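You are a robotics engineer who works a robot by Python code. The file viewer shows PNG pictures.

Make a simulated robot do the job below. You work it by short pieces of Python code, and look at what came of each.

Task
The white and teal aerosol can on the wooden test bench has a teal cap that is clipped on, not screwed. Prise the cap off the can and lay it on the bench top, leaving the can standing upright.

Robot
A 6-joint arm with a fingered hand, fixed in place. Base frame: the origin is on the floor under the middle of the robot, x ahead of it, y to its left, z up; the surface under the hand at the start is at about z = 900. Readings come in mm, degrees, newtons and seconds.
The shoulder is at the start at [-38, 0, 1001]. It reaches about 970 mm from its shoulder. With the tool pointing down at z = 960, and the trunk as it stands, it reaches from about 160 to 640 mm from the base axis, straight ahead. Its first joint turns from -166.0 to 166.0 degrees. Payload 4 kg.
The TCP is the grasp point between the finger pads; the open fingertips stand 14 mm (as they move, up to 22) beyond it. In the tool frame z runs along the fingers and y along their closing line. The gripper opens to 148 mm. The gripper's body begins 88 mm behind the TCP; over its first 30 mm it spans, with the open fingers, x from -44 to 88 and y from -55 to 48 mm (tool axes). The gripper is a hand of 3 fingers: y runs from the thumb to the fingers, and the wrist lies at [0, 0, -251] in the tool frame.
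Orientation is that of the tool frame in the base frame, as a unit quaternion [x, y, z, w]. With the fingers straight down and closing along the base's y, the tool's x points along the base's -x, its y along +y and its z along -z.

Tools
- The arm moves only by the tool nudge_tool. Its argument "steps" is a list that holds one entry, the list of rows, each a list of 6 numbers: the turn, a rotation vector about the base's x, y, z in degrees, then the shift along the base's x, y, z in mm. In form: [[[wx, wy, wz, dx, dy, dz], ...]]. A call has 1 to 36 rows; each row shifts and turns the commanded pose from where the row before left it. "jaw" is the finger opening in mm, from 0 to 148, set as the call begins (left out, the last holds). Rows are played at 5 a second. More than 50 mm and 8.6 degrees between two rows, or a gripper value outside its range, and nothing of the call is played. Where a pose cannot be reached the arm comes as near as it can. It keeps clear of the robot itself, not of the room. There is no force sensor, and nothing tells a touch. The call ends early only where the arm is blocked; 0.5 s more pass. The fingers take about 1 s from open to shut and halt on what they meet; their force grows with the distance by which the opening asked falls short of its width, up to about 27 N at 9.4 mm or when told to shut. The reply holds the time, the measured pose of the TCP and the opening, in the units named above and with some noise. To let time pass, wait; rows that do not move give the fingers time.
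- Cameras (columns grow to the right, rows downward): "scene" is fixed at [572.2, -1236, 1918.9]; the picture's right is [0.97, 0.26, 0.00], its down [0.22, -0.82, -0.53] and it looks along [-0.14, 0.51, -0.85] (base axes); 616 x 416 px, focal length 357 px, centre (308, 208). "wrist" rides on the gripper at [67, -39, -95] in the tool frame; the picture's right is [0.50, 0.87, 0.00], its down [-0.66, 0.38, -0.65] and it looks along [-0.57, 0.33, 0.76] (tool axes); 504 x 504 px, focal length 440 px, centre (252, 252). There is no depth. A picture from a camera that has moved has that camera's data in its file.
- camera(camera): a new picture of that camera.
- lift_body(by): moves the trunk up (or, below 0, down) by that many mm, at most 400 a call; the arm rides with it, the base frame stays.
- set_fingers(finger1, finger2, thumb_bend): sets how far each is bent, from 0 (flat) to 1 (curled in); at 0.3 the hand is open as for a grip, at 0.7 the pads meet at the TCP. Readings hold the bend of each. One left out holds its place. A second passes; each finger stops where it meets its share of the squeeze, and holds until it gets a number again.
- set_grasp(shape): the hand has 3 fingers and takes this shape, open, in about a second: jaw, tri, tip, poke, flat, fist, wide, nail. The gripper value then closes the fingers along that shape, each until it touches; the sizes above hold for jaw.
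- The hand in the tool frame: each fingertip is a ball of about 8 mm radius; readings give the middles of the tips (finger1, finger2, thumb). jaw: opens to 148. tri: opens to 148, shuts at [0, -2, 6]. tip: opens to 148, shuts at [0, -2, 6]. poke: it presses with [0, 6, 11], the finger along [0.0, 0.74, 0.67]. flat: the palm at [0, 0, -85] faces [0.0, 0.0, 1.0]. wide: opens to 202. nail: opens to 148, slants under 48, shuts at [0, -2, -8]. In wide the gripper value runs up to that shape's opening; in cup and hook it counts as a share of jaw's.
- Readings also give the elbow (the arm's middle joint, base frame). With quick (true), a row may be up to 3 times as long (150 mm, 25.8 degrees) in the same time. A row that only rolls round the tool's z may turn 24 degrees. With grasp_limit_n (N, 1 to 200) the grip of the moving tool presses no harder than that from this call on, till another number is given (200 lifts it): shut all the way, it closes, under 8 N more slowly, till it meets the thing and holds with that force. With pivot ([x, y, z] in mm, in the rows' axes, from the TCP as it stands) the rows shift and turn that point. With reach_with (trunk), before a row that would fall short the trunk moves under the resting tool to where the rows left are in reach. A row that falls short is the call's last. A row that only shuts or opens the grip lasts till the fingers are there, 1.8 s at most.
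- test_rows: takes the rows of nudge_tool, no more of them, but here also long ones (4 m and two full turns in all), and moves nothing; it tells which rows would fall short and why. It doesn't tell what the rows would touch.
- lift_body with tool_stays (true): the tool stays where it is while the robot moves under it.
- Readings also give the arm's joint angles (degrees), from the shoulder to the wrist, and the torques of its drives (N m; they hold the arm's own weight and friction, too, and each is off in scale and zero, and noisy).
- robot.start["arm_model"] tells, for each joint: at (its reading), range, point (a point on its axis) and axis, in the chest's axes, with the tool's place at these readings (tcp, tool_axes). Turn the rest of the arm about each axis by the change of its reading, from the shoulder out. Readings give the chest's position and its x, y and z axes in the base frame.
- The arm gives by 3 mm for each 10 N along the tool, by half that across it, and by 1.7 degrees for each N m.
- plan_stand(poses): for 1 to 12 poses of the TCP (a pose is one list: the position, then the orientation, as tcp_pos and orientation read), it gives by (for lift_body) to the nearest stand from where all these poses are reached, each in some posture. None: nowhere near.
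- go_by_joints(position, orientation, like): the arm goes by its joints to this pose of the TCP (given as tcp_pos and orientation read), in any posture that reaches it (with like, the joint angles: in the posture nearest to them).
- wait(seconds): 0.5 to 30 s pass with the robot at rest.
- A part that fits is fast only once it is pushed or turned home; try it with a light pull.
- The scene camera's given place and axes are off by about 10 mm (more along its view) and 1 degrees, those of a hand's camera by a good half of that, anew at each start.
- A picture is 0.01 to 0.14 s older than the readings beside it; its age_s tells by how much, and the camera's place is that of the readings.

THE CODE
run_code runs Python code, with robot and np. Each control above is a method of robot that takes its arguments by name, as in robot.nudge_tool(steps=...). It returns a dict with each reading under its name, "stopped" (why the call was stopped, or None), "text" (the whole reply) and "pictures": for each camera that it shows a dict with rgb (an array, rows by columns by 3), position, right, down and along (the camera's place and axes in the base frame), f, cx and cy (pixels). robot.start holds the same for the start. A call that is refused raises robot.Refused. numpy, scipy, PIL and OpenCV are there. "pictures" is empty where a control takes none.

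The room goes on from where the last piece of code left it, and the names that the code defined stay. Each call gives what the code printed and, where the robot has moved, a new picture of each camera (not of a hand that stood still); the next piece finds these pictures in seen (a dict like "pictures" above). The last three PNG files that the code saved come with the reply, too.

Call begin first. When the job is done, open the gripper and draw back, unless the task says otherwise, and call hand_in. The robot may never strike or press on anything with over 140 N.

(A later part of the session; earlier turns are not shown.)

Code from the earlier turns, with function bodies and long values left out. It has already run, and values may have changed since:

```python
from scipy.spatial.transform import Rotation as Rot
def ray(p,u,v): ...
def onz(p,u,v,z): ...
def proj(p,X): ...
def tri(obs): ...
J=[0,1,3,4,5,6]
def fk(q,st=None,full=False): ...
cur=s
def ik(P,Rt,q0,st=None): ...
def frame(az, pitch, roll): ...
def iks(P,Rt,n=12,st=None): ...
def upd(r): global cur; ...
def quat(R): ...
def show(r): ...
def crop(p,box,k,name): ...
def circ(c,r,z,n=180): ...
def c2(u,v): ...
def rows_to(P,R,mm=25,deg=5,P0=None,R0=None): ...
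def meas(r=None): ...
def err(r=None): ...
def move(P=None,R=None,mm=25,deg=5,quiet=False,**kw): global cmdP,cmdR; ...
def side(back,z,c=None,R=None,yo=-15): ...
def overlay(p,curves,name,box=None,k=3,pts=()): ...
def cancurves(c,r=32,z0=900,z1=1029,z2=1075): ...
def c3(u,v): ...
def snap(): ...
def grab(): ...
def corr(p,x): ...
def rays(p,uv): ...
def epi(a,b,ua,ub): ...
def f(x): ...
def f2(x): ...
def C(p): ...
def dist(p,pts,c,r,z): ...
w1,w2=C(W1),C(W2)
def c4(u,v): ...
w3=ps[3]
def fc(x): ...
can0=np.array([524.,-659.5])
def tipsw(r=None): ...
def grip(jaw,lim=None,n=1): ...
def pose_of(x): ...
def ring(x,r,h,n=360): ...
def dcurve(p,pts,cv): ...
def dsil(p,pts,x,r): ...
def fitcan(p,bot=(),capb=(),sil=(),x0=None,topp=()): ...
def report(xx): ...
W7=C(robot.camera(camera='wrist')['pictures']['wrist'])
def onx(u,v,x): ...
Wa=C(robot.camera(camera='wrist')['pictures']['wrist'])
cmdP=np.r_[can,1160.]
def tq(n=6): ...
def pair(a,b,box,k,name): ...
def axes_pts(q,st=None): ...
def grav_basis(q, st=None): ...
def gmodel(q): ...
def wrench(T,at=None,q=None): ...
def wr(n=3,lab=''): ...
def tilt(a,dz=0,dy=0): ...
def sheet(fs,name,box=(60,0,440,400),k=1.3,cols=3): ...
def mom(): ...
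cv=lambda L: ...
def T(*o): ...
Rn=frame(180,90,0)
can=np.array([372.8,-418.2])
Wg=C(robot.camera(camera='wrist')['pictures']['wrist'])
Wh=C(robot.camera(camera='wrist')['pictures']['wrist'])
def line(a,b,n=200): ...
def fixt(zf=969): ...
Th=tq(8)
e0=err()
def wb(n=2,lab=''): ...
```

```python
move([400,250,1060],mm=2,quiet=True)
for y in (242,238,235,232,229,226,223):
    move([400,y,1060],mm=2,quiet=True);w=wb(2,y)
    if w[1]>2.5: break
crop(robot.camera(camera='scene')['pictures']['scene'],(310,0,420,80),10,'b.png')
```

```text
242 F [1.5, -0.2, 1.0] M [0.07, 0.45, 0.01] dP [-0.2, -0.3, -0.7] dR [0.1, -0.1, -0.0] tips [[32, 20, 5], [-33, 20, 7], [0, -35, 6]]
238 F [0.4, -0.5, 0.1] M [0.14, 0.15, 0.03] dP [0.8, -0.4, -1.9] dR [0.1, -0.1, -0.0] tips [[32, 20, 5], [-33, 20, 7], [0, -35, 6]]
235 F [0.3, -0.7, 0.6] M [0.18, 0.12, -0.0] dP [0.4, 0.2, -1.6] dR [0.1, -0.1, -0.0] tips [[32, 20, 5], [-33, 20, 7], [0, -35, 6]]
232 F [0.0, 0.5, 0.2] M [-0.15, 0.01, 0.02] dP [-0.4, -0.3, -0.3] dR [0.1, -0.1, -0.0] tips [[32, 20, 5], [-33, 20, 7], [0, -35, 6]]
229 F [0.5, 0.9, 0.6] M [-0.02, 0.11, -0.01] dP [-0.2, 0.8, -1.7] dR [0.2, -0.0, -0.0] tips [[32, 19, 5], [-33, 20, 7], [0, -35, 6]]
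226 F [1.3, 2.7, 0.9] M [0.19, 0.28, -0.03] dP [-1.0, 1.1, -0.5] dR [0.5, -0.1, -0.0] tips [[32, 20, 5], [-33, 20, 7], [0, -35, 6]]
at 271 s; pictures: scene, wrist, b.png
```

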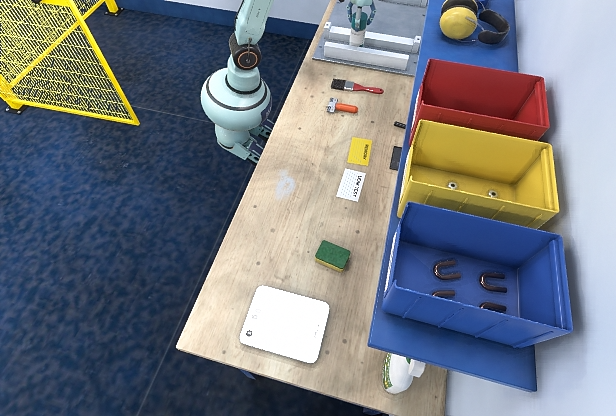

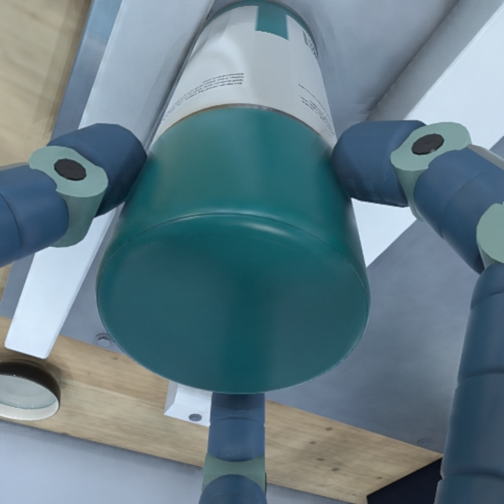

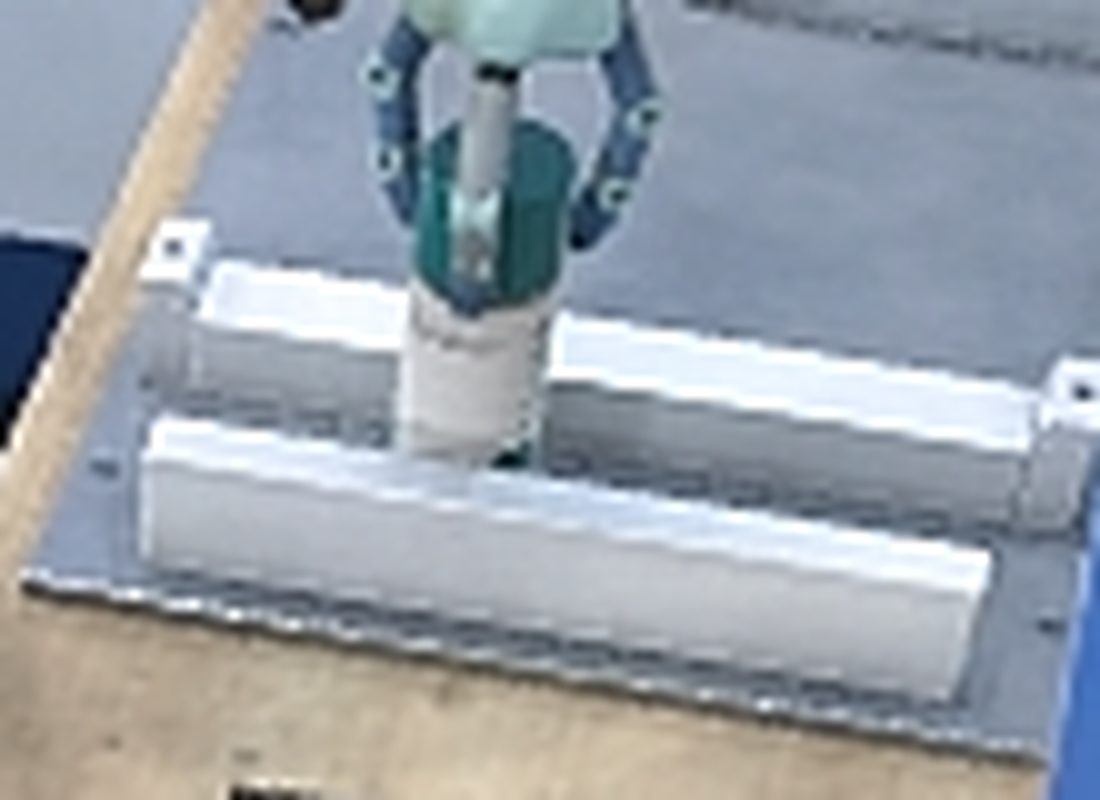

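```python
ax=Rn[:,0].copy();Pbase=cmdP.copy();piv=Pbase+[0,0,-6]
frames=[C(robot.camera(camera='wrist')['pictures']['wrist'])]
def pry(a,dy=0,dz=0):
    Rr=Rot.from_rotvec(ax*np.radians(a)).as_matrix()
    move(piv+Rr@(Pbase-piv)+[0,dy,dz],Rr@Rn,mm=1.5,deg=0.9,quiet=True);w=wb(2,(a,dy,dz))
    frames.append(C(robot.camera(camera='wrist')['pictures']['wrist']));return w
last=0
for a,dy,dz in ((3,-1,0),(6,-2,0),(9,-3,0),(12,-4,0),(15,-5,0)):
    w=pry(a,dy,dz)
    if w[1]<last-3: break
    last=w[1]
sheet(frames,'a.png',box=(20,0,440,420),cols=3,k=1.25)
```

```text
(3, -1, 0) F [0.3, 2.6, 5.6] M [-0.05, 0.07, -0.0] dP [-0.7, 0.5, 0.3] dR [0.1, -0.5, 0.1] tips [[33, 20, 5], [-34, 21, 6], [0, -34, 5]]
(6, -2, 0) F [-1.3, 3.0, 7.8] M [0.62, -0.28, 0.0] dP [-0.8, 1.2, 1.6] dR [0.6, -0.2, 0.0] tips [[33, 21, 6], [-34, 21, 6], [0, -34, 5]]
(9, -3, 0) F [-1.0, 5.8, 10.2] M [0.62, -0.33, 0.03] dP [-0.3, 1.2, 2.9] dR [0.6, -0.3, 0.0] tips [[33, 21, 5], [-34, 21, 6], [0, -34, 5]]
(12, -4, 0) F [-0.6, 7.2, 13.0] M [0.92, -0.33, 0.02] dP [-1.6, 2.1, 3.5] dR [0.6, -0.4, 0.3] tips [[32, 22, 4], [-32, 22, 7], [0, -32, 5]]
(15, -5, 0) F [-1.2, 9.5, 13.4] M [1.04, -0.42, 0.06] dP [-0.7, 4.0, 4.6] dR [1.0, -0.2, -0.1] tips [[33, 22, 4], [-33, 22, 6], [0, -32, 5]]
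at 283 s; pictures: scene, wrist, a.png
```

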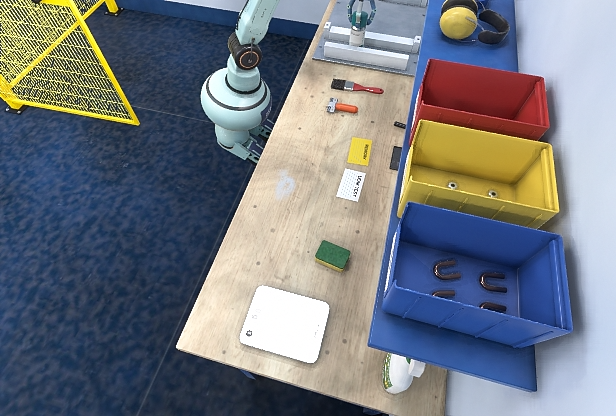

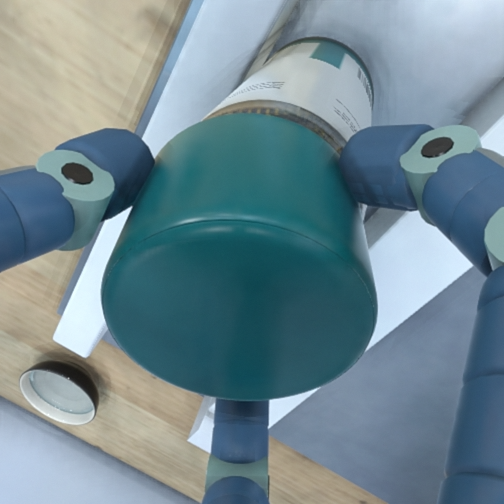

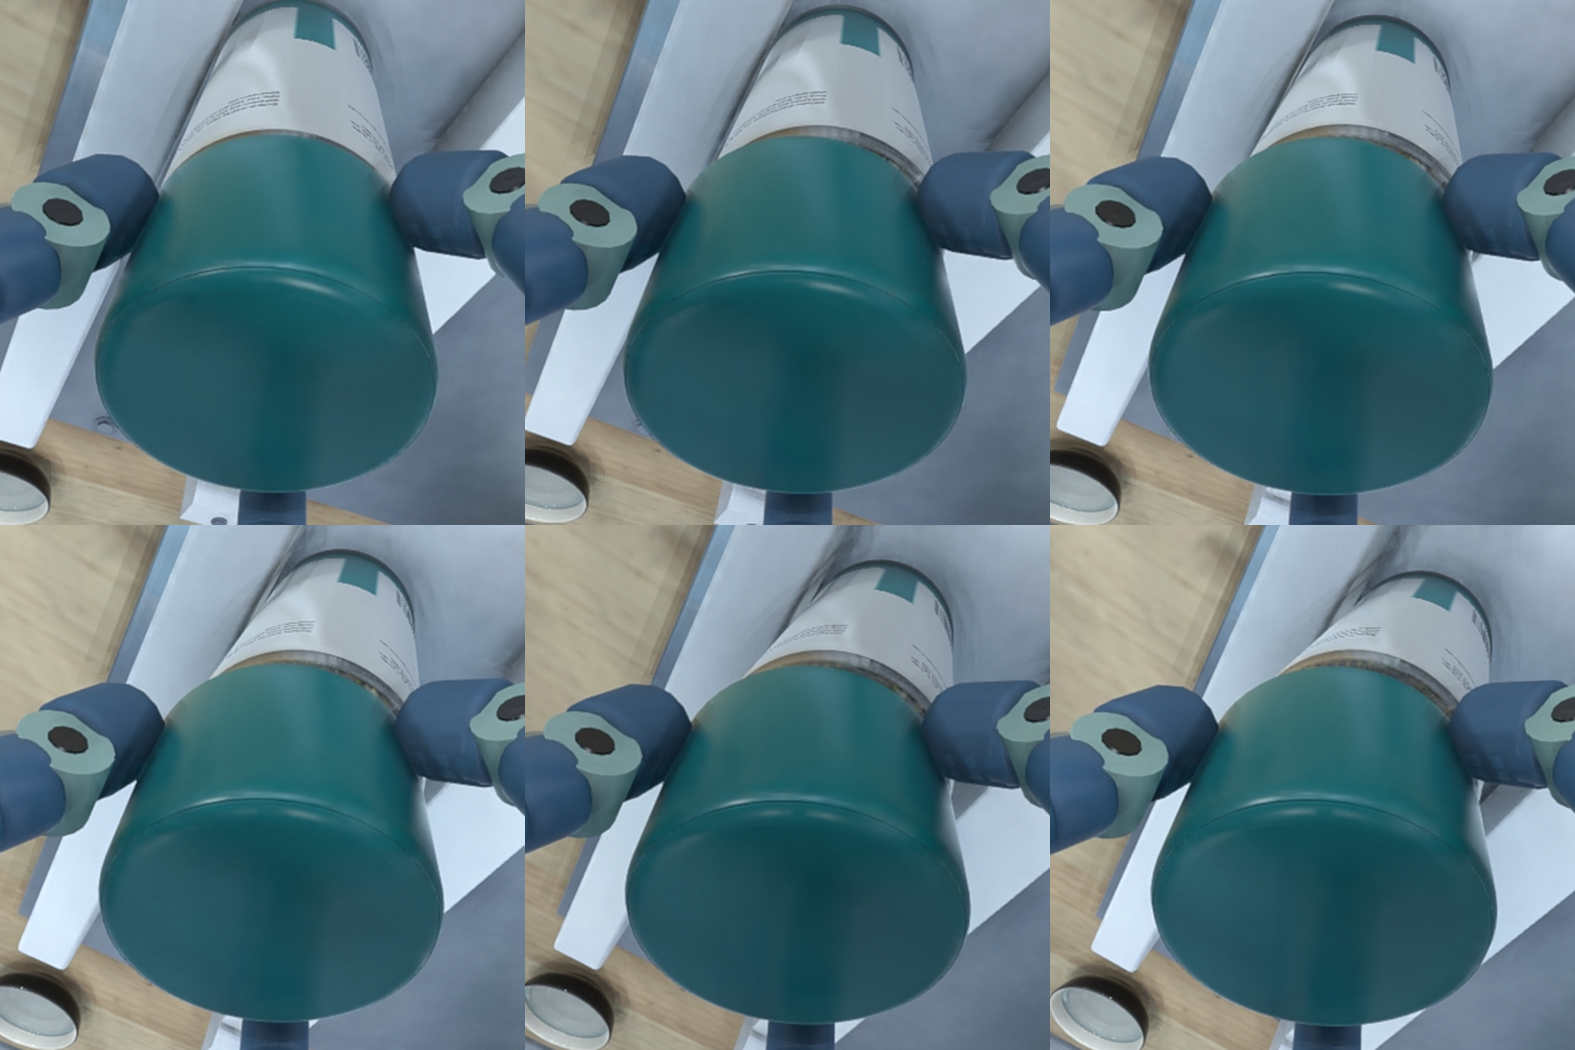

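```python
frames=frames[-1:]
for a,dy,dz in ((13,-1,2),(10,2,4),(6,4,6),(2,5,9)):
    w=pry(a,dy,dz)
sheet(frames,'a.png',box=(20,0,440,420),cols=3,k=1.25)
crop(robot.camera(camera='scene')['pictures']['scene'],(310,0,420,80),10,'b.png')
```

```text
(13, -1, 2) F [-2.2, 3.9, 7.6] M [0.68, -0.61, 0.07] dP [-0.7, 1.7, 1.2] dR [0.5, -0.1, -0.1] tips [[33, 22, 4], [-33, 22, 6], [0, -32, 5]]
(10, 2, 4) F [-1.3, -1.6, 2.3] M [0.5, -0.3, 0.06] dP [-0.1, -1.5, -1.3] dR [-0.2, -0.2, -0.1] tips [[33, 21, 5], [-33, 22, 6], [0, -32, 5]]
(6, 4, 6) F [-0.4, -0.5, 3.1] M [0.19, -0.09, 0.03] dP [-0.3, -1.1, -0.6] dR [-0.1, -0.2, 0.0] tips [[33, 22, 6], [-32, 22, 5], [0, -32, 5]]
(2, 5, 9) F [0.4, -1.1, 3.2] M [0.28, 0.13, -0.02] dP [1.0, -0.2, -1.1] dR [-0.3, -0.1, -0.0] tips [[33, 22, 6], [-32, 22, 5], [0, -32, 5]]
at 292 s; pictures: scene, wrist, a.png, b.png
```

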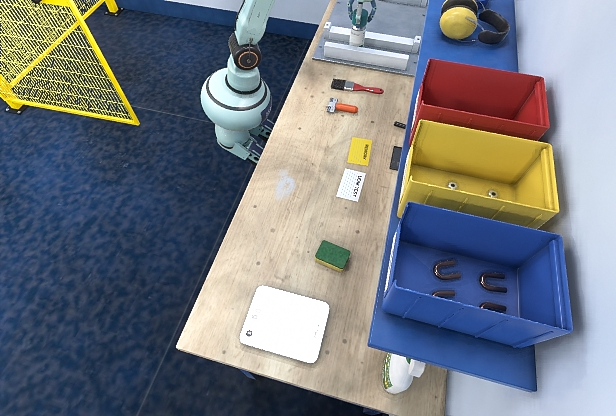

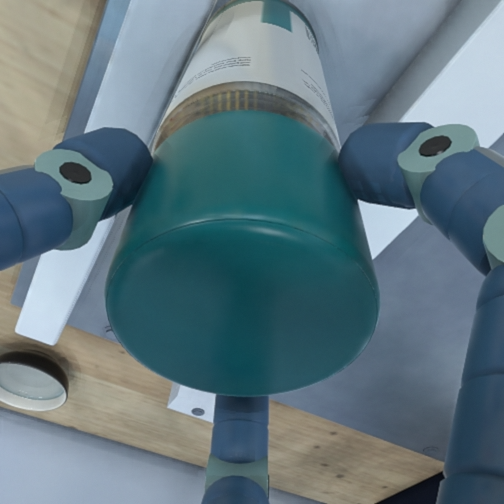

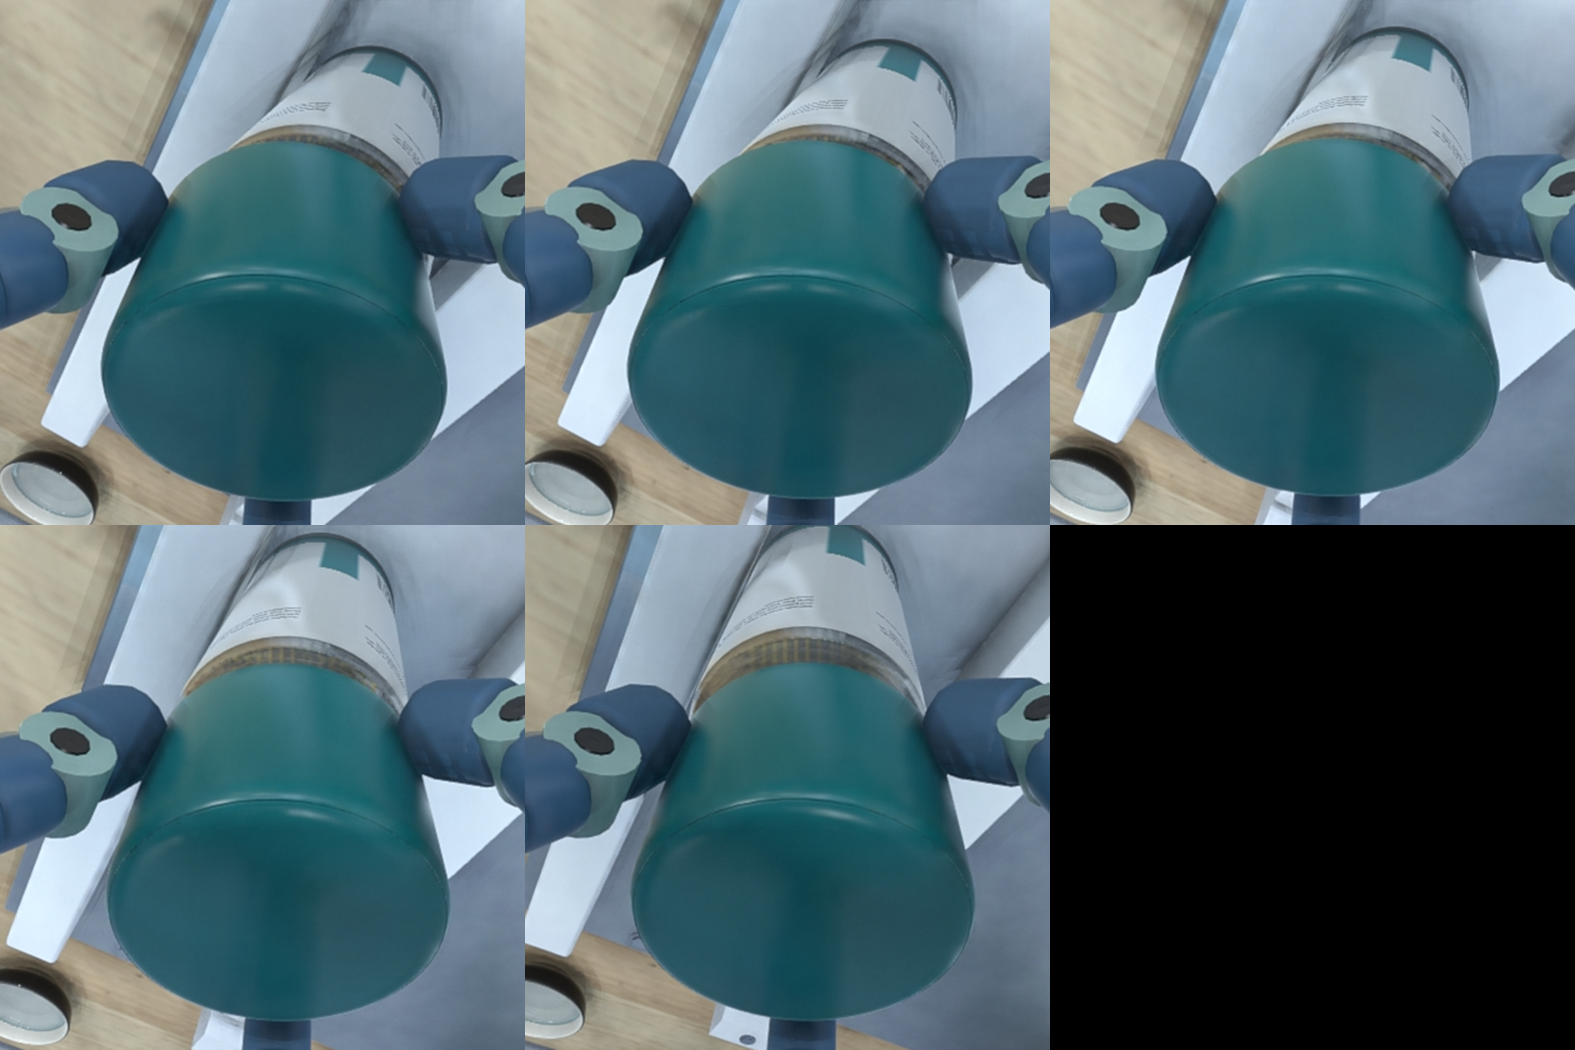

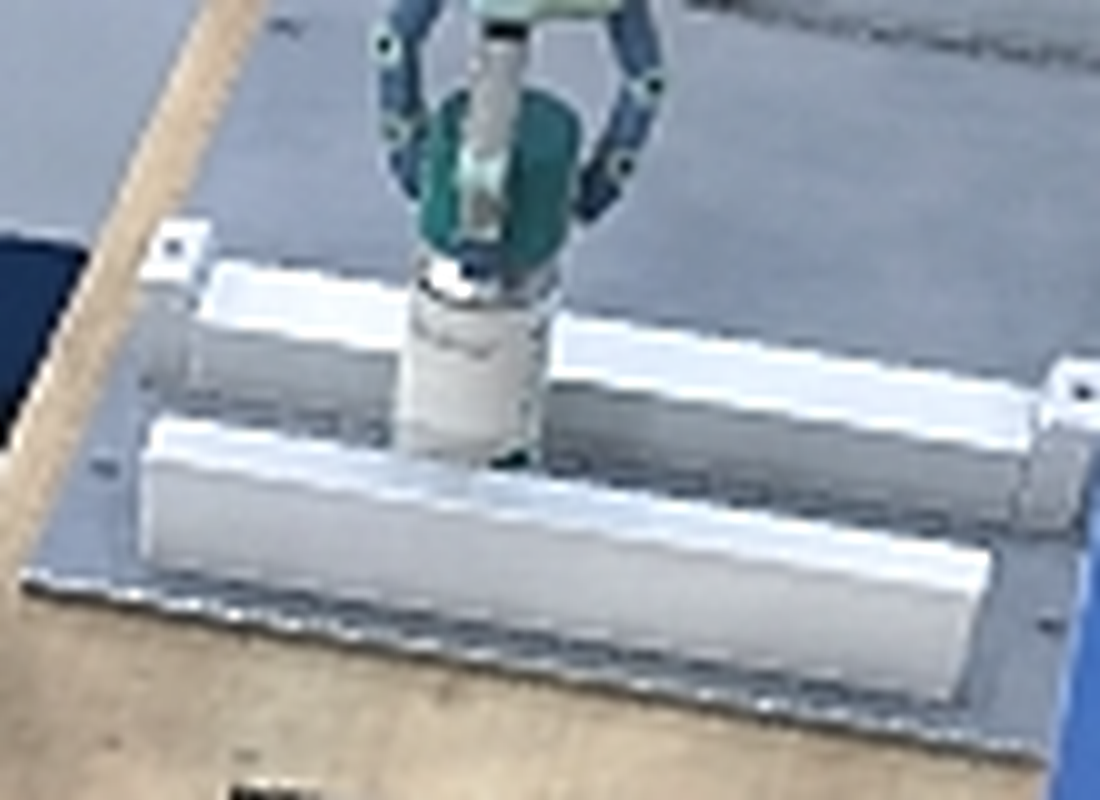

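```python
r=move([400,230,1085],Rn,mm=3,deg=0.5,quiet=True);wb(2,'1085')
r=move([400,230,1150],Rn,mm=6);wb(2,'1150')
crop(robot.camera(camera='scene')['pictures']['scene'],(310,0,420,80),10,'b.png')
```

```text
1085 F [0.2, -0.1, 3.3] M [0.05, 0.08, -0.07] dP [-0.5, -2.0, -1.7] dR [-0.1, 0.1, 0.0] tips [[33, 22, 6], [-32, 22, 5], [0, -32, 5]]
t 297.5 stopped None tcp [397.9, 230.5, 1149.5] q [-0.001, 1.0, 0.001, -0.002] gap 59.4 bend [0.54, 0.53, 0.55]
  tips [[31.6, 21.5, 4.2], [-32.9, 21.5, 5.0], [0.3, -32.5, 5.2]] 
  joints [-33.3, 7.9, 0.0, 69.7, -6.0, 93.0, -57.6] torq [-1.56, -13.53, -0.41, -6.62, -0.03, -0.03, 0.05]
  err [-2.1  0.5 -0.5] [0.1 0.2 0.1]
1150 F [-0.2, -0.1, 3.2] M [0.01, -0.04, -0.02] dP [-0.7, -0.5, -0.8] dR [-0.1, 0.1, 0.0] tips [[33, 21, 5], [-33, 22, 5], [0, -32, 5]]
at 298 s; pictures: scene, wrist, b.png
```

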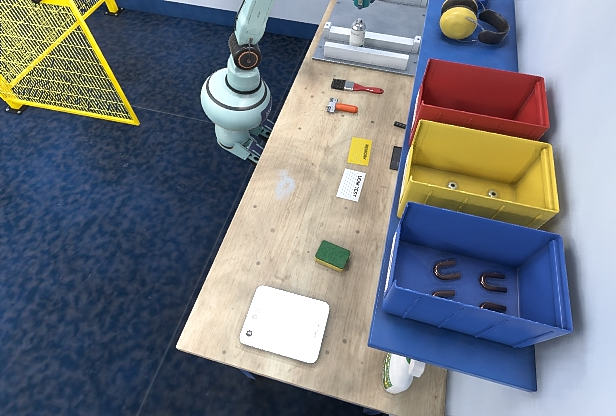

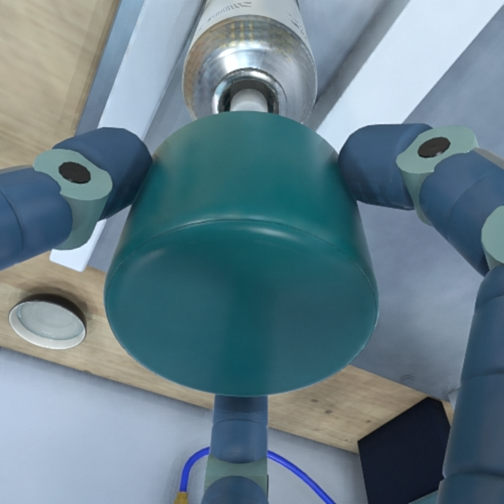

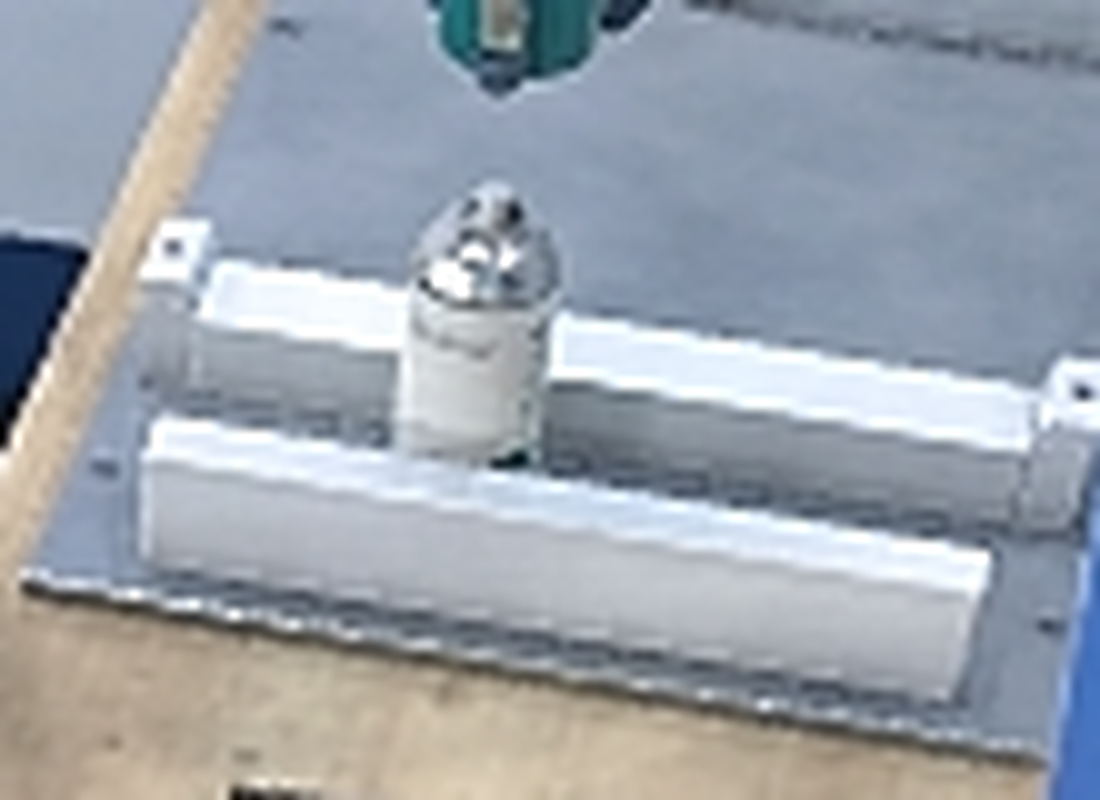

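```python
r=move([400,100,1150],mm=15,quiet=True)
r=move([395,-235,1060],mm=20,quiet=True)
r=move([395,-235,935],mm=12)
Th=tq(6);bias=Th[J]-gmodel(cur['joint angles']);e0=err()
for z in (924,920,918,916.5,915,913.5,912):
    move([395,-235,z],mm=2.5,quiet=True);w=wb(2,z);print('    z',cur['tcp_pos'][2])
    if w[2]>2.2: break
crop(robot.camera(camera='scene')['pictures']['scene'],(290,70,390,170),10,'b.png')
```

```text
t 307.4 stopped None tcp [391.9, -234.1, 932.4] q [-0.001, 1.0, 0.002, 0.002] gap 59.4 bend [0.53, 0.54, 0.55]
  tips [[32.7, 20.6, 4.8], [-33.2, 22.6, 4.7], [0.3, -32.5, 5.2]] 
  joints [31.5, 12.3, 0.0, 99.6, 7.3, 58.7, -124.9] torq [0.58, -15.36, 0.09, -6.08, -0.02, -0.12, 0.02]
  err [-3.1  0.9 -2.6] [ 0.2 -0.2  0.1]
924 F [-0.8, 0.4, -0.3] M [-0.15, -0.19, -0.02] dP [0.8, -0.4, 0.5] dR [0.0, 0.0, 0.0] tips [[33, 23, 5], [-33, 23, 5], [0, -32, 5]]
    z 922.4
920 F [-0.1, -0.1, -0.4] M [-0.0, -0.08, 0.0] dP [1.6, 0.5, 0.2] dR [0.0, 0.0, 0.0] tips [[33, 23, 5], [-33, 23, 5], [0, -32, 5]]
    z 918.1
918 F [-0.3, 0.1, -0.5] M [-0.06, -0.03, -0.0] dP [2.1, 0.4, 0.8] dR [0.0, 0.0, 0.0] tips [[33, 23, 5], [-33, 23, 5], [0, -32, 5]]
    z 916.7
916.5 F [-0.0, 0.1, 0.1] M [-0.07, 0.05, -0.02] dP [2.1, 0.9, 0.1] dR [0.0, 0.0, 0.0] tips [[32, 21, 5], [-33, 20, 6], [0, -32, 5]]
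    z 914.5
915 F [0.3, -0.4, 2.4] M [-0.0, 0.04, -0.02] dP [0.8, 1.6, 1.7] dR [-0.0, -0.1, -0.1] tips [[32, 21, 5], [-33, 20, 6], [0, -32, 5]]
    z 914.6
at 319 s; pictures: scene, wrist, b.png
```

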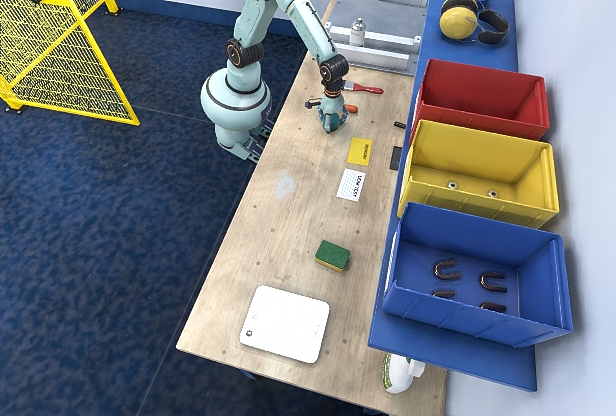

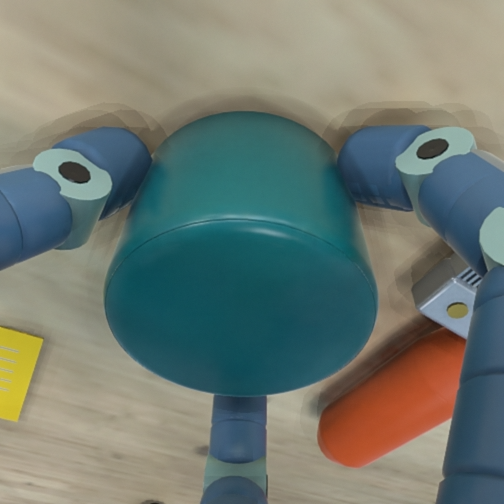

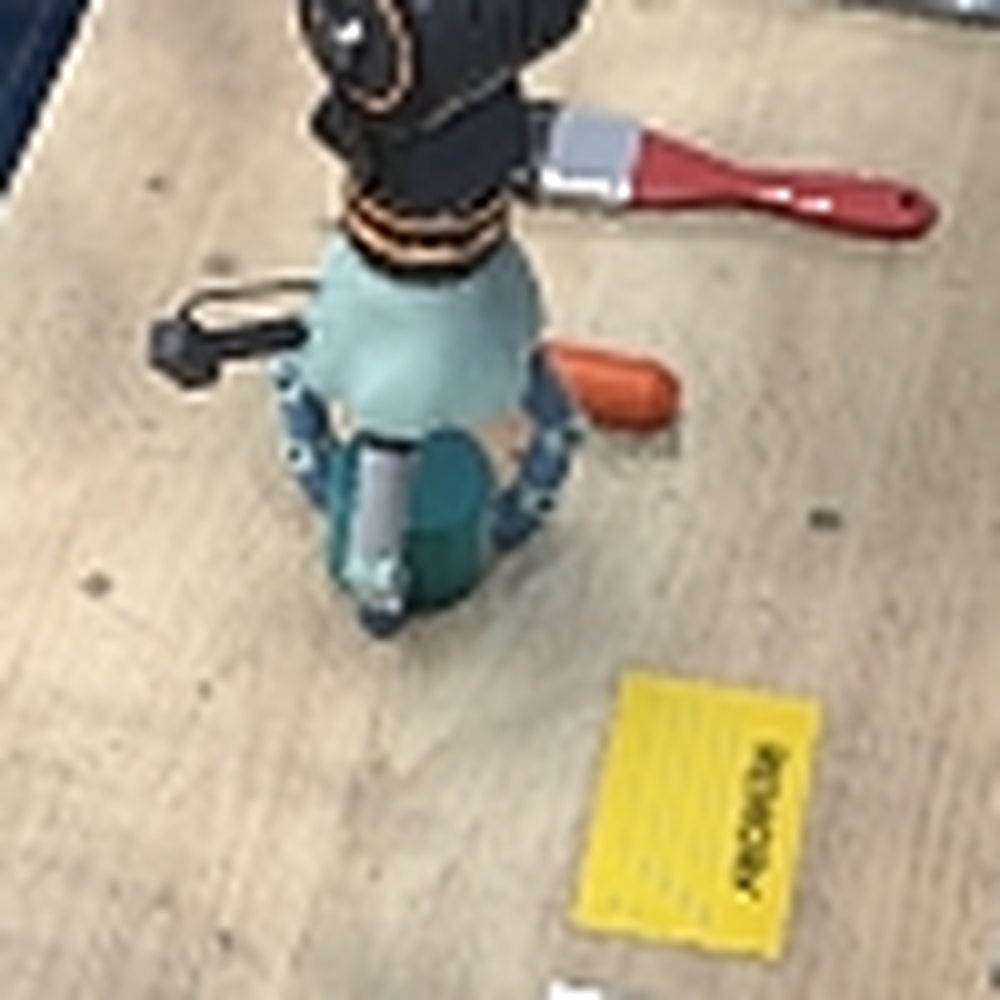

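```python
r=move([395,-235,916.5],mm=2,quiet=True)
r=grip(74,None,3);r=grip(96,None,3)
r=move([395,-235,985],mm=7,quiet=True);robot.wait(seconds=0.5)
crop(robot.camera(camera='wrist')['pictures']['wrist'],(0,0,504,504),1.6,'a.png')
r=move([395,-220,1150],mm=20,quiet=True)
r=move([400,232,1150],mm=25,quiet=True)
r=move([400,232,1125],mm=10,jaw=110);robot.wait(seconds=0.5)
Wb=C(robot.camera(camera='wrist')['pictures']['wrist'])
cb=np.array([399.,233.])
overlay(Wb,[circ(cb,32.5,910),circ(cb,32.5,1035),circ(cb,6,1078)],'b.png',(100,0,400,300),4)
```

```text
t 320.9 stopped None tcp [391.4, -233.1, 914.7] q [-0.001, 1.0, 0.003, 0.002] gap 74.2 bend [0.5, 0.49, 0.5]
  tips [[39.8, 22.6, 6.6], [-40.0, 22.5, 5.9], [0.4, -44.4, 5.7]] 
  joints [31.1, 13.4, 0.0, 101.2, 7.4, 55.9, -124.8] torq [0.39, -15.2, -0.48, -5.73, -0.06, -0.12, -0.02]
t 322.1 stopped None tcp [391.3, -233.1, 914.7] q [-0.001, 1.0, 0.003, 0.002] gap 96.1 bend [0.44, 0.44, 0.45]
  tips [[49.3, 27.9, 5.9], [-48.0, 28.5, 5.6], [-0.1, -55.9, 5.9]] 
  joints [31.1, 13.4, 0.0, 101.2, 7.4, 55.8, -124.8] torq [0.21, -15.35, -0.27, -6.54, -0.08, -0.1, 0.02]
t 332.6 stopped None tcp [396.6, 232.5, 1122.5] q [-0.001, 1.0, 0.003, 0.002] gap 107.2 bend [0.41, 0.41, 0.42]
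  tips [[54.3, 31.1, 5.9], [-53.6, 31.0, 5.5], [-0.4, -62.7, 6.0]] 
  joints [-33.4, 7.3, 0.0, 75.1, -6.1, 87.9, -57.0] torq [-1.93, -13.98, -0.72, -6.81, -0.03, -0.1, -0.05]
  err [-3.4  0.5 -2.5] [ 0.3 -0.2  0.1]
at 333 s; pictures: scene, wrist, a.png, b.png
```

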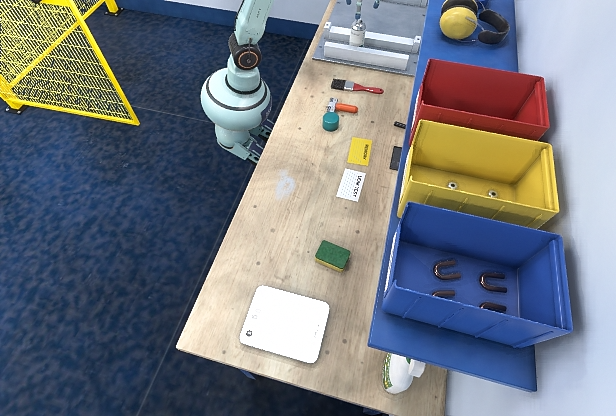

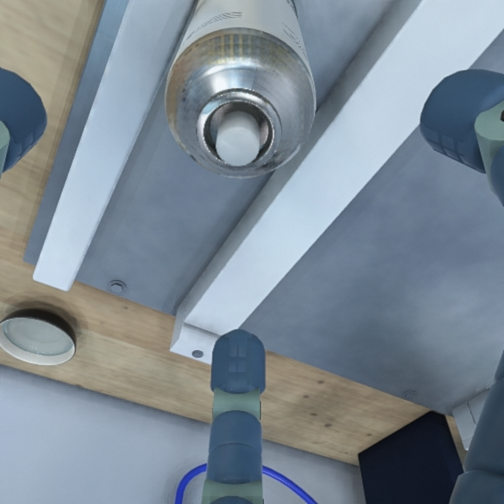

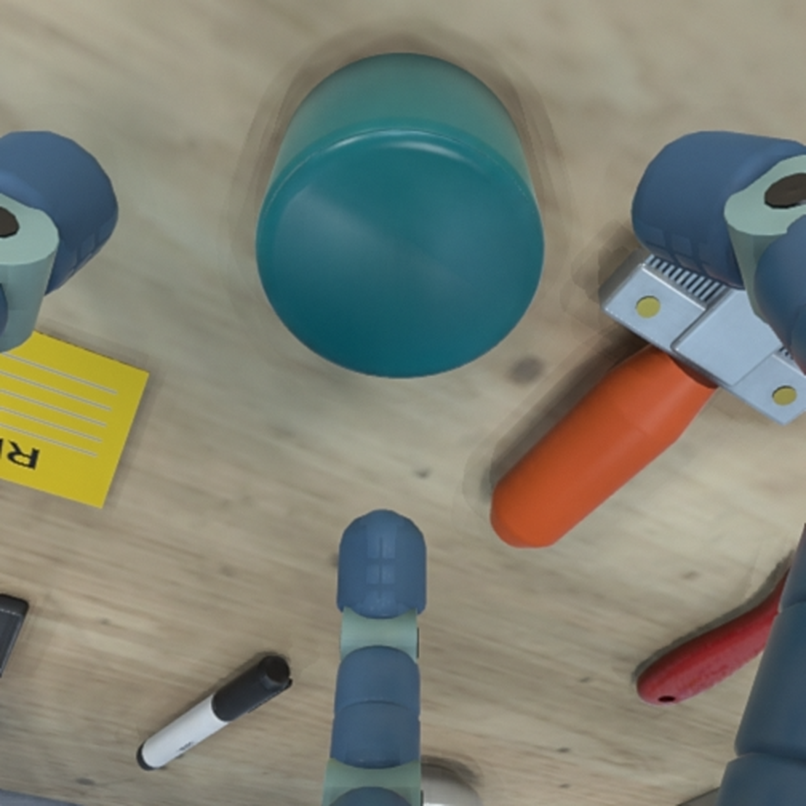

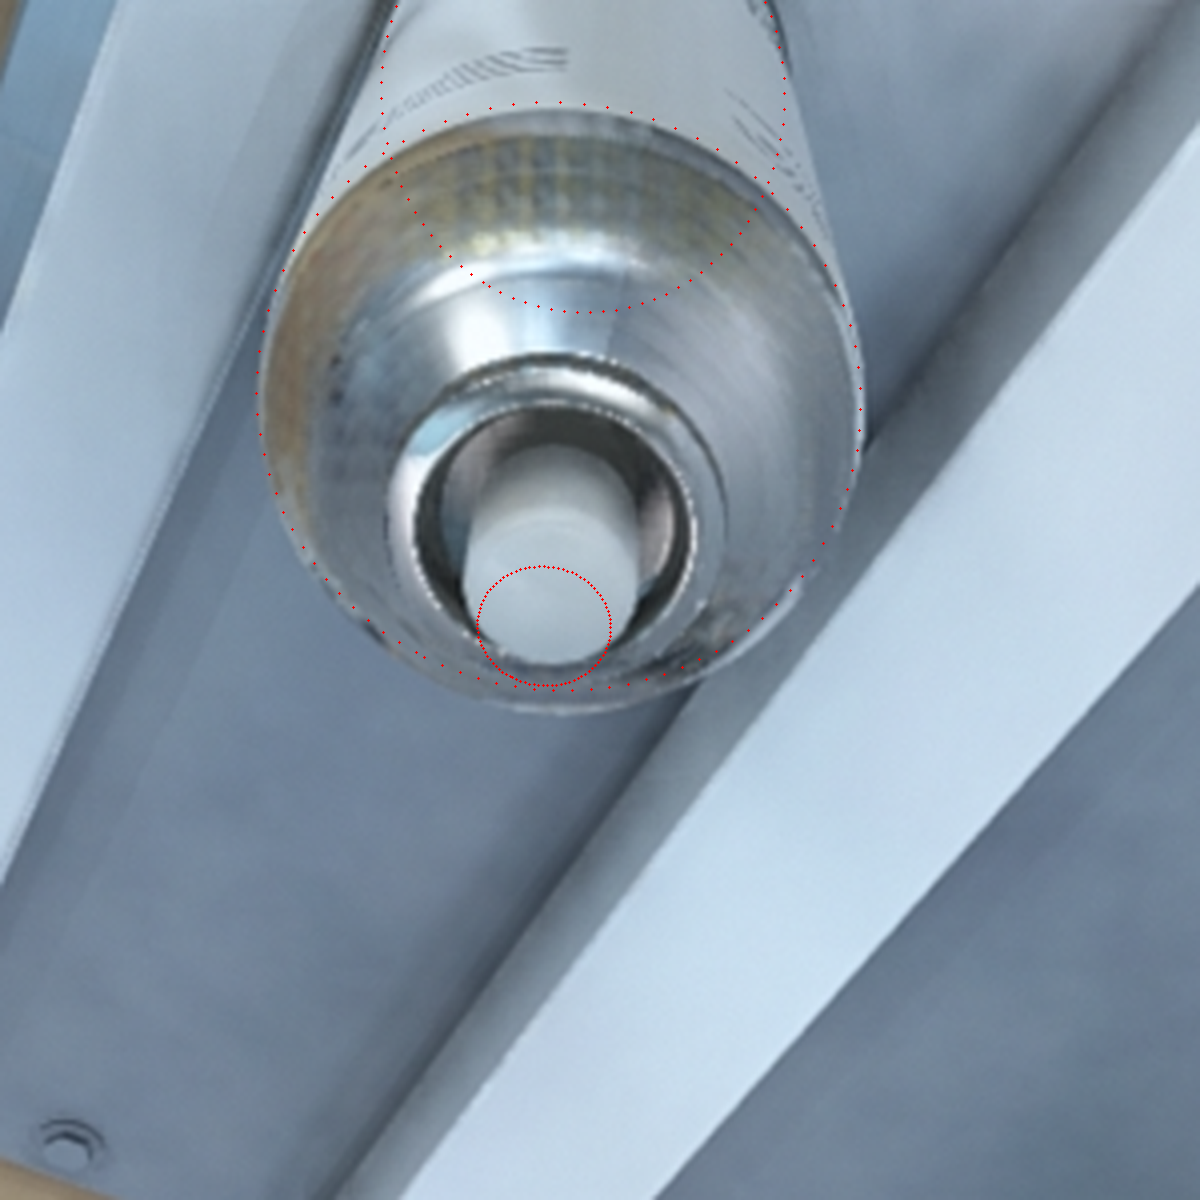

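```python
def resync():
    global cmdP
    robot.wait(seconds=0.5);ps=[]
    for i in range(2): ps.append(meas(upd(robot.wait(seconds=0.5)))[0])
    cmdP=np.mean(ps,0)
cb=np.array([400.,234.5])
resync();r=move(np.r_[cb,1090],mm=8,quiet=True)
r=move(np.r_[cb,1024],mm=7)
resync();r=move(np.r_[cb,1024],mm=2)
r=grip(78,200,3);r=grip(0,200,3)
zg=cur['tcp_pos'][2]
Wc=C(robot.camera(camera='wrist')['pictures']['wrist'])
r=move(cmdP+[0,6,4],mm=2,quiet=True)
r=move(cmdP+[0,6,14],mm=3)
```

```text
t 338.2 stopped None tcp [402.6, 235.3, 1024.7] q [-0.001, 1.0, 0.002, 0.002] gap 107.2 bend [0.41, 0.41, 0.42]
  tips [[54.3, 31.1, 5.9], [-53.6, 31.0, 5.5], [-0.4, -62.7, 6.0]] 
  joints [-31.9, 9.0, 0.0, 88.6, -6.1, 72.5, -56.9] torq [-1.99, -15.02, -0.48, -6.5, -0.07, -0.08, 0.03]
  err [2.6 0.8 0.7] [ 0.2 -0.2  0.1]
t 340.3 stopped None tcp [399.2, 234.4, 1023.9] q [-0.001, 1.0, 0.003, 0.002] gap 107.2 bend [0.41, 0.41, 0.42]
  tips [[54.3, 31.1, 5.9], [-53.6, 31.0, 5.5], [-0.4, -62.7, 6.0]] 
  joints [-32.0, 8.6, 0.0, 89.3, -6.1, 72.2, -56.7] torq [-1.7, -14.46, -0.39, -6.81, -0.02, -0.06, 0.02]
  err [-0.8 -0.1 -0.1] [ 0.3 -0.2  0.1]
t 341.9 stopped None tcp [399.4, 234.5, 1023.8] q [-0.001, 1.0, 0.003, 0.002] gap 77.2 bend [0.49, 0.49, 0.49]
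  tips [[40.3, 23.2, 6.9], [-40.0, 23.5, 6.0], [-0.6, -46.8, 6.6]] 
  joints [-32.0, 8.6, 0.0, 89.3, -6.1, 72.3, -56.7] torq [-1.88, -14.32, -0.32, -6.9, -0.06, -0.1, -0.05]
t 343.9 stopped None tcp [399.9, 235.3, 1024.5] q [-0.001, 1.0, 0.003, 0.002] gap 60.8 bend [0.54, 0.55, 0.53]
  tips [[32.3, 20.2, 4.5], [-30.6, 17.6, 5.1], [0.2, -38.5, 5.2]] 
  joints [-32.0, 8.7, 0.0, 89.4, -6.1, 72.2, -56.7] torq [-1.64, -15.53, -0.39, -7.84, -0.04, -0.08, 0.02]
t 347.4 stopped None tcp [397.9, 246.4, 1041.5] q [-0.001, 1.0, 0.003, 0.002] gap 60.8 bend [0.54, 0.55, 0.53]
  tips [[32.3, 20.2, 4.5], [-29.6, 18.1, 4.8], [0.2, -38.5, 5.2]] 
  joints [-33.6, 8.9, 0.0, 86.2, -6.3, 75.2, -55.4] torq [-2.34, -15.75, -0.56, -7.65, 0.01, -0.11, 0.0]
  err [-2.1 -0.1 -0.5] [ 0.3 -0.2  0.1]
at 347 s; pictures: scene, wrist
```

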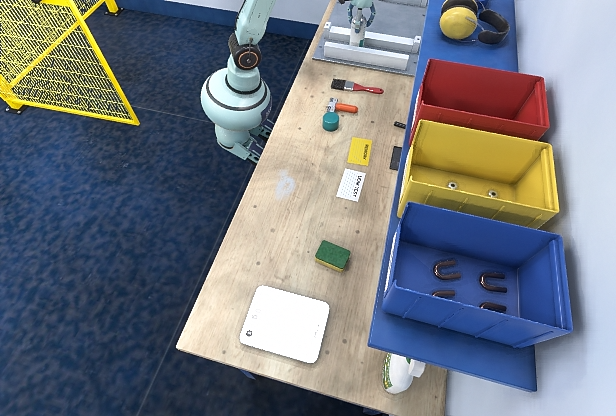

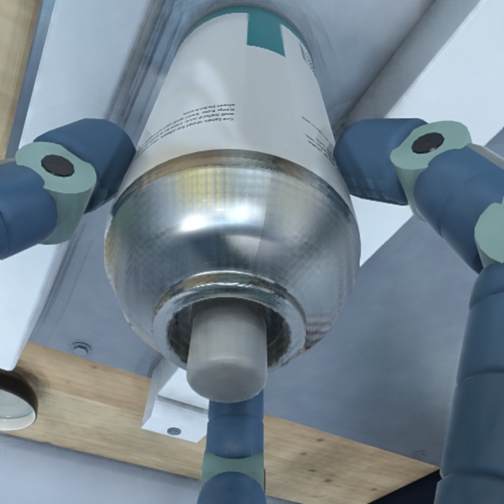

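```python
def oncyl(p,u,v,c,R=32.5):
    o,d=ray(p,u,v);oo=o[:2]-c;a=d[:2]@d[:2];b=2*oo@d[:2];cc=oo@oo-R*R;t=(-b-np.sqrt(b*b-4*a*cc))/(2*a);X=o+d*t
    return np.degrees(np.arctan2(*(X[:2]-c)[::-1])).round(1),X[2].round(1)
print('start',oncyl(w2,123,212,can0),oncyl(w3,150+487/5,972/5,can0),'before wrap',oncyl(W7,323/2.5,482/2.5,np.array([523.5,-656.5])),'after wrap',oncyl(Wa,82.7,255.7,np.array([369,-421.5])))
print('now',oncyl(C(seen['wrist']),285,54,meas()[0][:2]),oncyl(C(seen['wrist']),248,44,meas()[0][:2]))
r=move([400,248,1135],mm=9,quiet=True)
r=move([400,60,1135],mm=15,quiet=True)
r=move([390,-300,1100],mm=20,quiet=True)
work=np.array([395.,-450.])
print(robot.test_rows(steps=[rows_to(np.r_[work,1050],Rn,20)+rows_to(np.r_[work,1010],Rn,20,P0=np.r_[work,1050])+rows_to(np.r_[work,1115],Rn,20,P0=np.r_[work,1010])])['text'])
```

```text
start (np.float64(103.1), np.float64(955.5)) (np.float64(105.7), np.float64(958.0)) before wrap (np.float64(102.1), np.float64(955.5)) after wrap (np.float64(86.6), np.float64(954.6))
now (np.float64(-177.2), np.float64(979.3)) (np.float64(-153.9), np.float64(980.8))
every row is in reach
fingertips at the last pose, as now bent (base frame): [[361.0, -429.0, 1111.0], [424.0, -431.0, 1110.0], [394.0, -487.0, 1111.0]]
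at 357 s; pictures: scene, wrist
```

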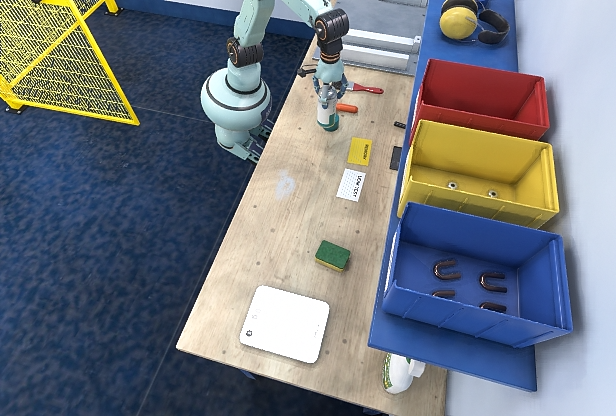

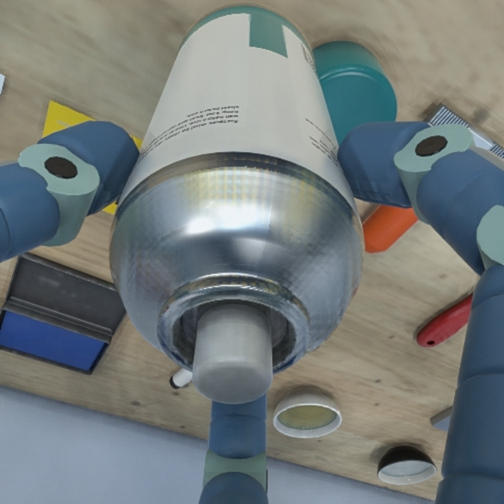

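```python
Rp=frame(200,90,0)
t=robot.test_rows(steps=[rows_to(np.r_[work,1040],Rp,15)+rows_to(np.r_[work,1010],Rp,20,P0=np.r_[work,1040],R0=Rp)+rows_to(np.r_[work,1115],Rp,20,P0=np.r_[work,1010],R0=Rp)])['text'];print(t)
assert 'every row' in t
r=move(np.r_[work,1040],Rp,mm=15)
Th=tq(6);bias=Th[J]-gmodel(cur['joint angles']);e0=err()
for z in (1026,1021,1018.5,1017,1015.5,1014,1012.5,1011):
    move(np.r_[work,z],mm=3,quiet=True);w=wb(2,z);print('    z',cur['tcp_pos'][2])
    if w[2]>2.6: break
```

```text
every row is in reach
fingertips at the last pose, as now bent (base frame): [[357.0, -441.0, 1110.0], [417.0, -421.0, 1109.0], [408.0, -484.0, 1110.0]]
t 360.0 stopped None tcp [395.4, -449.9, 1040.3] q [-0.172, 0.985, 0.002, -0.001] gap 60.4 bend [0.54, 0.55, 0.53]
  tips [[33.4, 20.8, 4.2], [-30.7, 18.7, 5.3], [0.3, -36.2, 4.4]] 
  joints [50.8, 34.6, 0.0, 47.9, 8.9, 90.5, -160.1] torq [2.25, -23.01, -0.38, -7.67, -0.13, -0.13, 0.09]
  err [0.4 0.1 0.3] [ 0.2  0.2 -0.2]
1026 F [-0.5, -0.2, 0.2] M [0.05, -0.16, 0.01] dP [-0.7, 1.0, -0.7] dR [0.0, 0.0, 0.0] tips [[33, 21, 4], [-31, 19, 5], [0, -36, 4]]
    z 1025.6
1021 F [0.7, -1.1, 1.0] M [0.3, 0.21, 0.04] dP [0.7, -0.3, -0.5] dR [0.0, 0.0, 0.0] tips [[33, 21, 4], [-31, 19, 5], [0, -36, 4]]
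    z 1020.8
1018.5 F [0.7, -1.0, 0.5] M [0.24, 0.12, 0.01] dP [-0.7, 0.9, -1.8] dR [0.0, 0.0, 0.0] tips [[33, 21, 4], [-30, 20, 5], [0, -36, 4]]
    z 1017.0
1017 F [-0.5, 0.3, -0.3] M [-0.06, -0.14, 0.0] dP [0.0, 1.1, -0.9] dR [0.0, 0.0, 0.0] tips [[33, 21, 4], [-30, 20, 5], [0, -36, 4]]
    z 1016.4
1015.5 F [-0.7, 0.1, 0.1] M [-0.02, -0.18, 0.01] dP [-2.0, -0.2, 0.3] dR [0.0, 0.0, 0.0] tips [[33, 21, 4], [-30, 20, 5], [0, -36, 4]]
    z 1016.1
1014 F [0.2, -0.4, 0.1] M [0.1, 0.08, 0.01] dP [-0.2, 0.2, -0.5] dR [0.0, 0.0, 0.0] tips [[33, 21, 4], [-30, 19, 6], [0, -36, 4]]
    z 1013.8
1012.5 F [-0.8, 0.2, -0.4] M [-0.02, -0.2, 0.03] dP [0.7, -0.9, -0.3] dR [0.0, 0.0, 0.0] tips [[33, 21, 4], [-30, 19, 6], [0, -36, 4]]
    z 1012.5
1011 F [-1.4, 1.9, 1.5] M [-0.44, -0.45, 0.05] dP [-0.1, -0.7, -0.1] dR [0.1, 0.0, 0.0] tips [[33, 21, 4], [-30, 19, 6], [0, -36, 4]]
    z 1011.2
at 377 s; pictures: scene, wrist
```

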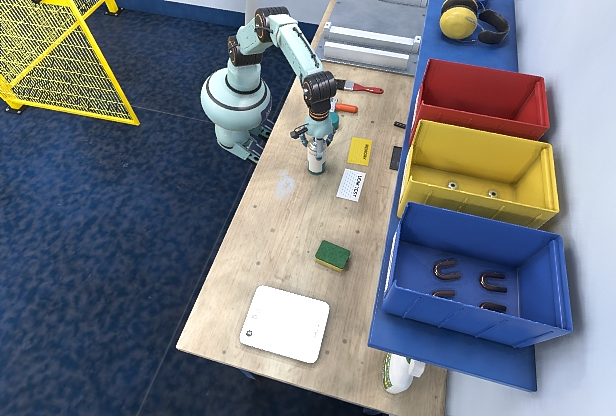

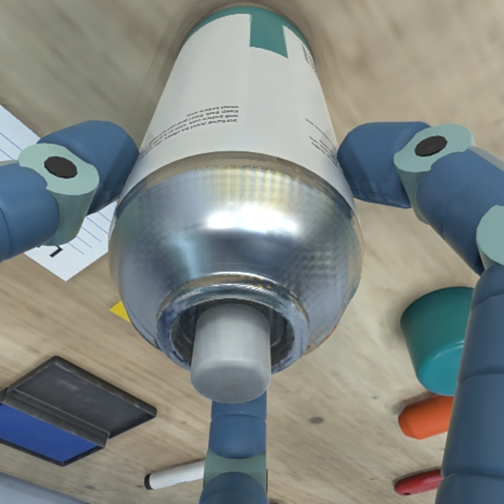

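```python
for z in (1009.8,1008.6):
    move(np.r_[work,z],mm=3,quiet=True);w=wb(2,z);print('    z',cur['tcp_pos'][2])
    if w[2]>2.6: break
assert w[2]>2.0
r=grip(78,None,3);r=grip(112,None,3)
r=move(np.r_[work,1112],mm=9);robot.wait(seconds=0.5)
Wb=C(robot.camera(camera='wrist')['pictures']['wrist'])
overlay(Wb,[circ(work,32.5,900),circ(work,32.5,1025),circ(work,7,1063)],'b.png',(100,0,400,300),3)
```

```text
1009.8 F [0.7, -1.3, 3.5] M [0.37, 0.13, 0.02] dP [0.0, -0.7, 1.0] dR [0.1, 0.0, 0.0] tips [[33, 21, 4], [-30, 19, 6], [0, -36, 4]]
    z 1011.1
t 379.3 stopped None tcp [395.4, -450.3, 1009.3] q [-0.172, 0.985, 0.002, -0.001] gap 77.9 bend [0.49, 0.49, 0.49]
  tips [[40.6, 24.4, 5.7], [-40.8, 24.1, 6.3], [0.0, -47.1, 6.0]] 
  joints [50.4, 34.1, 0.0, 53.7, 8.9, 85.1, -160.4] torq [2.09, -20.95, -0.5, -6.68, -0.11, -0.06, 0.02]
t 380.7 stopped None tcp [395.4, -450.3, 1009.3] q [-0.172, 0.985, 0.002, -0.001] gap 110.9 bend [0.4, 0.4, 0.4]
  tips [[55.0, 31.7, 5.6], [-56.0, 31.7, 5.4], [0.1, -64.0, 5.4]] 
  joints [50.4, 34.1, 0.0, 53.7, 8.9, 85.1, -160.4] torq [2.42, -21.29, -0.35, -6.95, -0.05, -0.08, 0.04]
t 383.7 stopped None tcp [395.0, -448.9, 1113.5] q [-0.172, 0.985, 0.001, -0.001] gap 110.9 bend [0.4, 0.4, 0.4]
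  tips [[55.0, 31.7, 5.6], [-56.0, 31.7, 5.4], [0.1, -64.0, 5.4]] 
  joints [51.9, 41.9, 0.0, 21.9, 9.6, 109.0, -158.0] torq [1.95, -21.62, -0.51, -5.96, -0.06, -0.07, 0.07]
  err [0.  1.1 1.5] [ 0.1  0.1 -0.2]
at 384 s; pictures: scene, wrist, b.png
```

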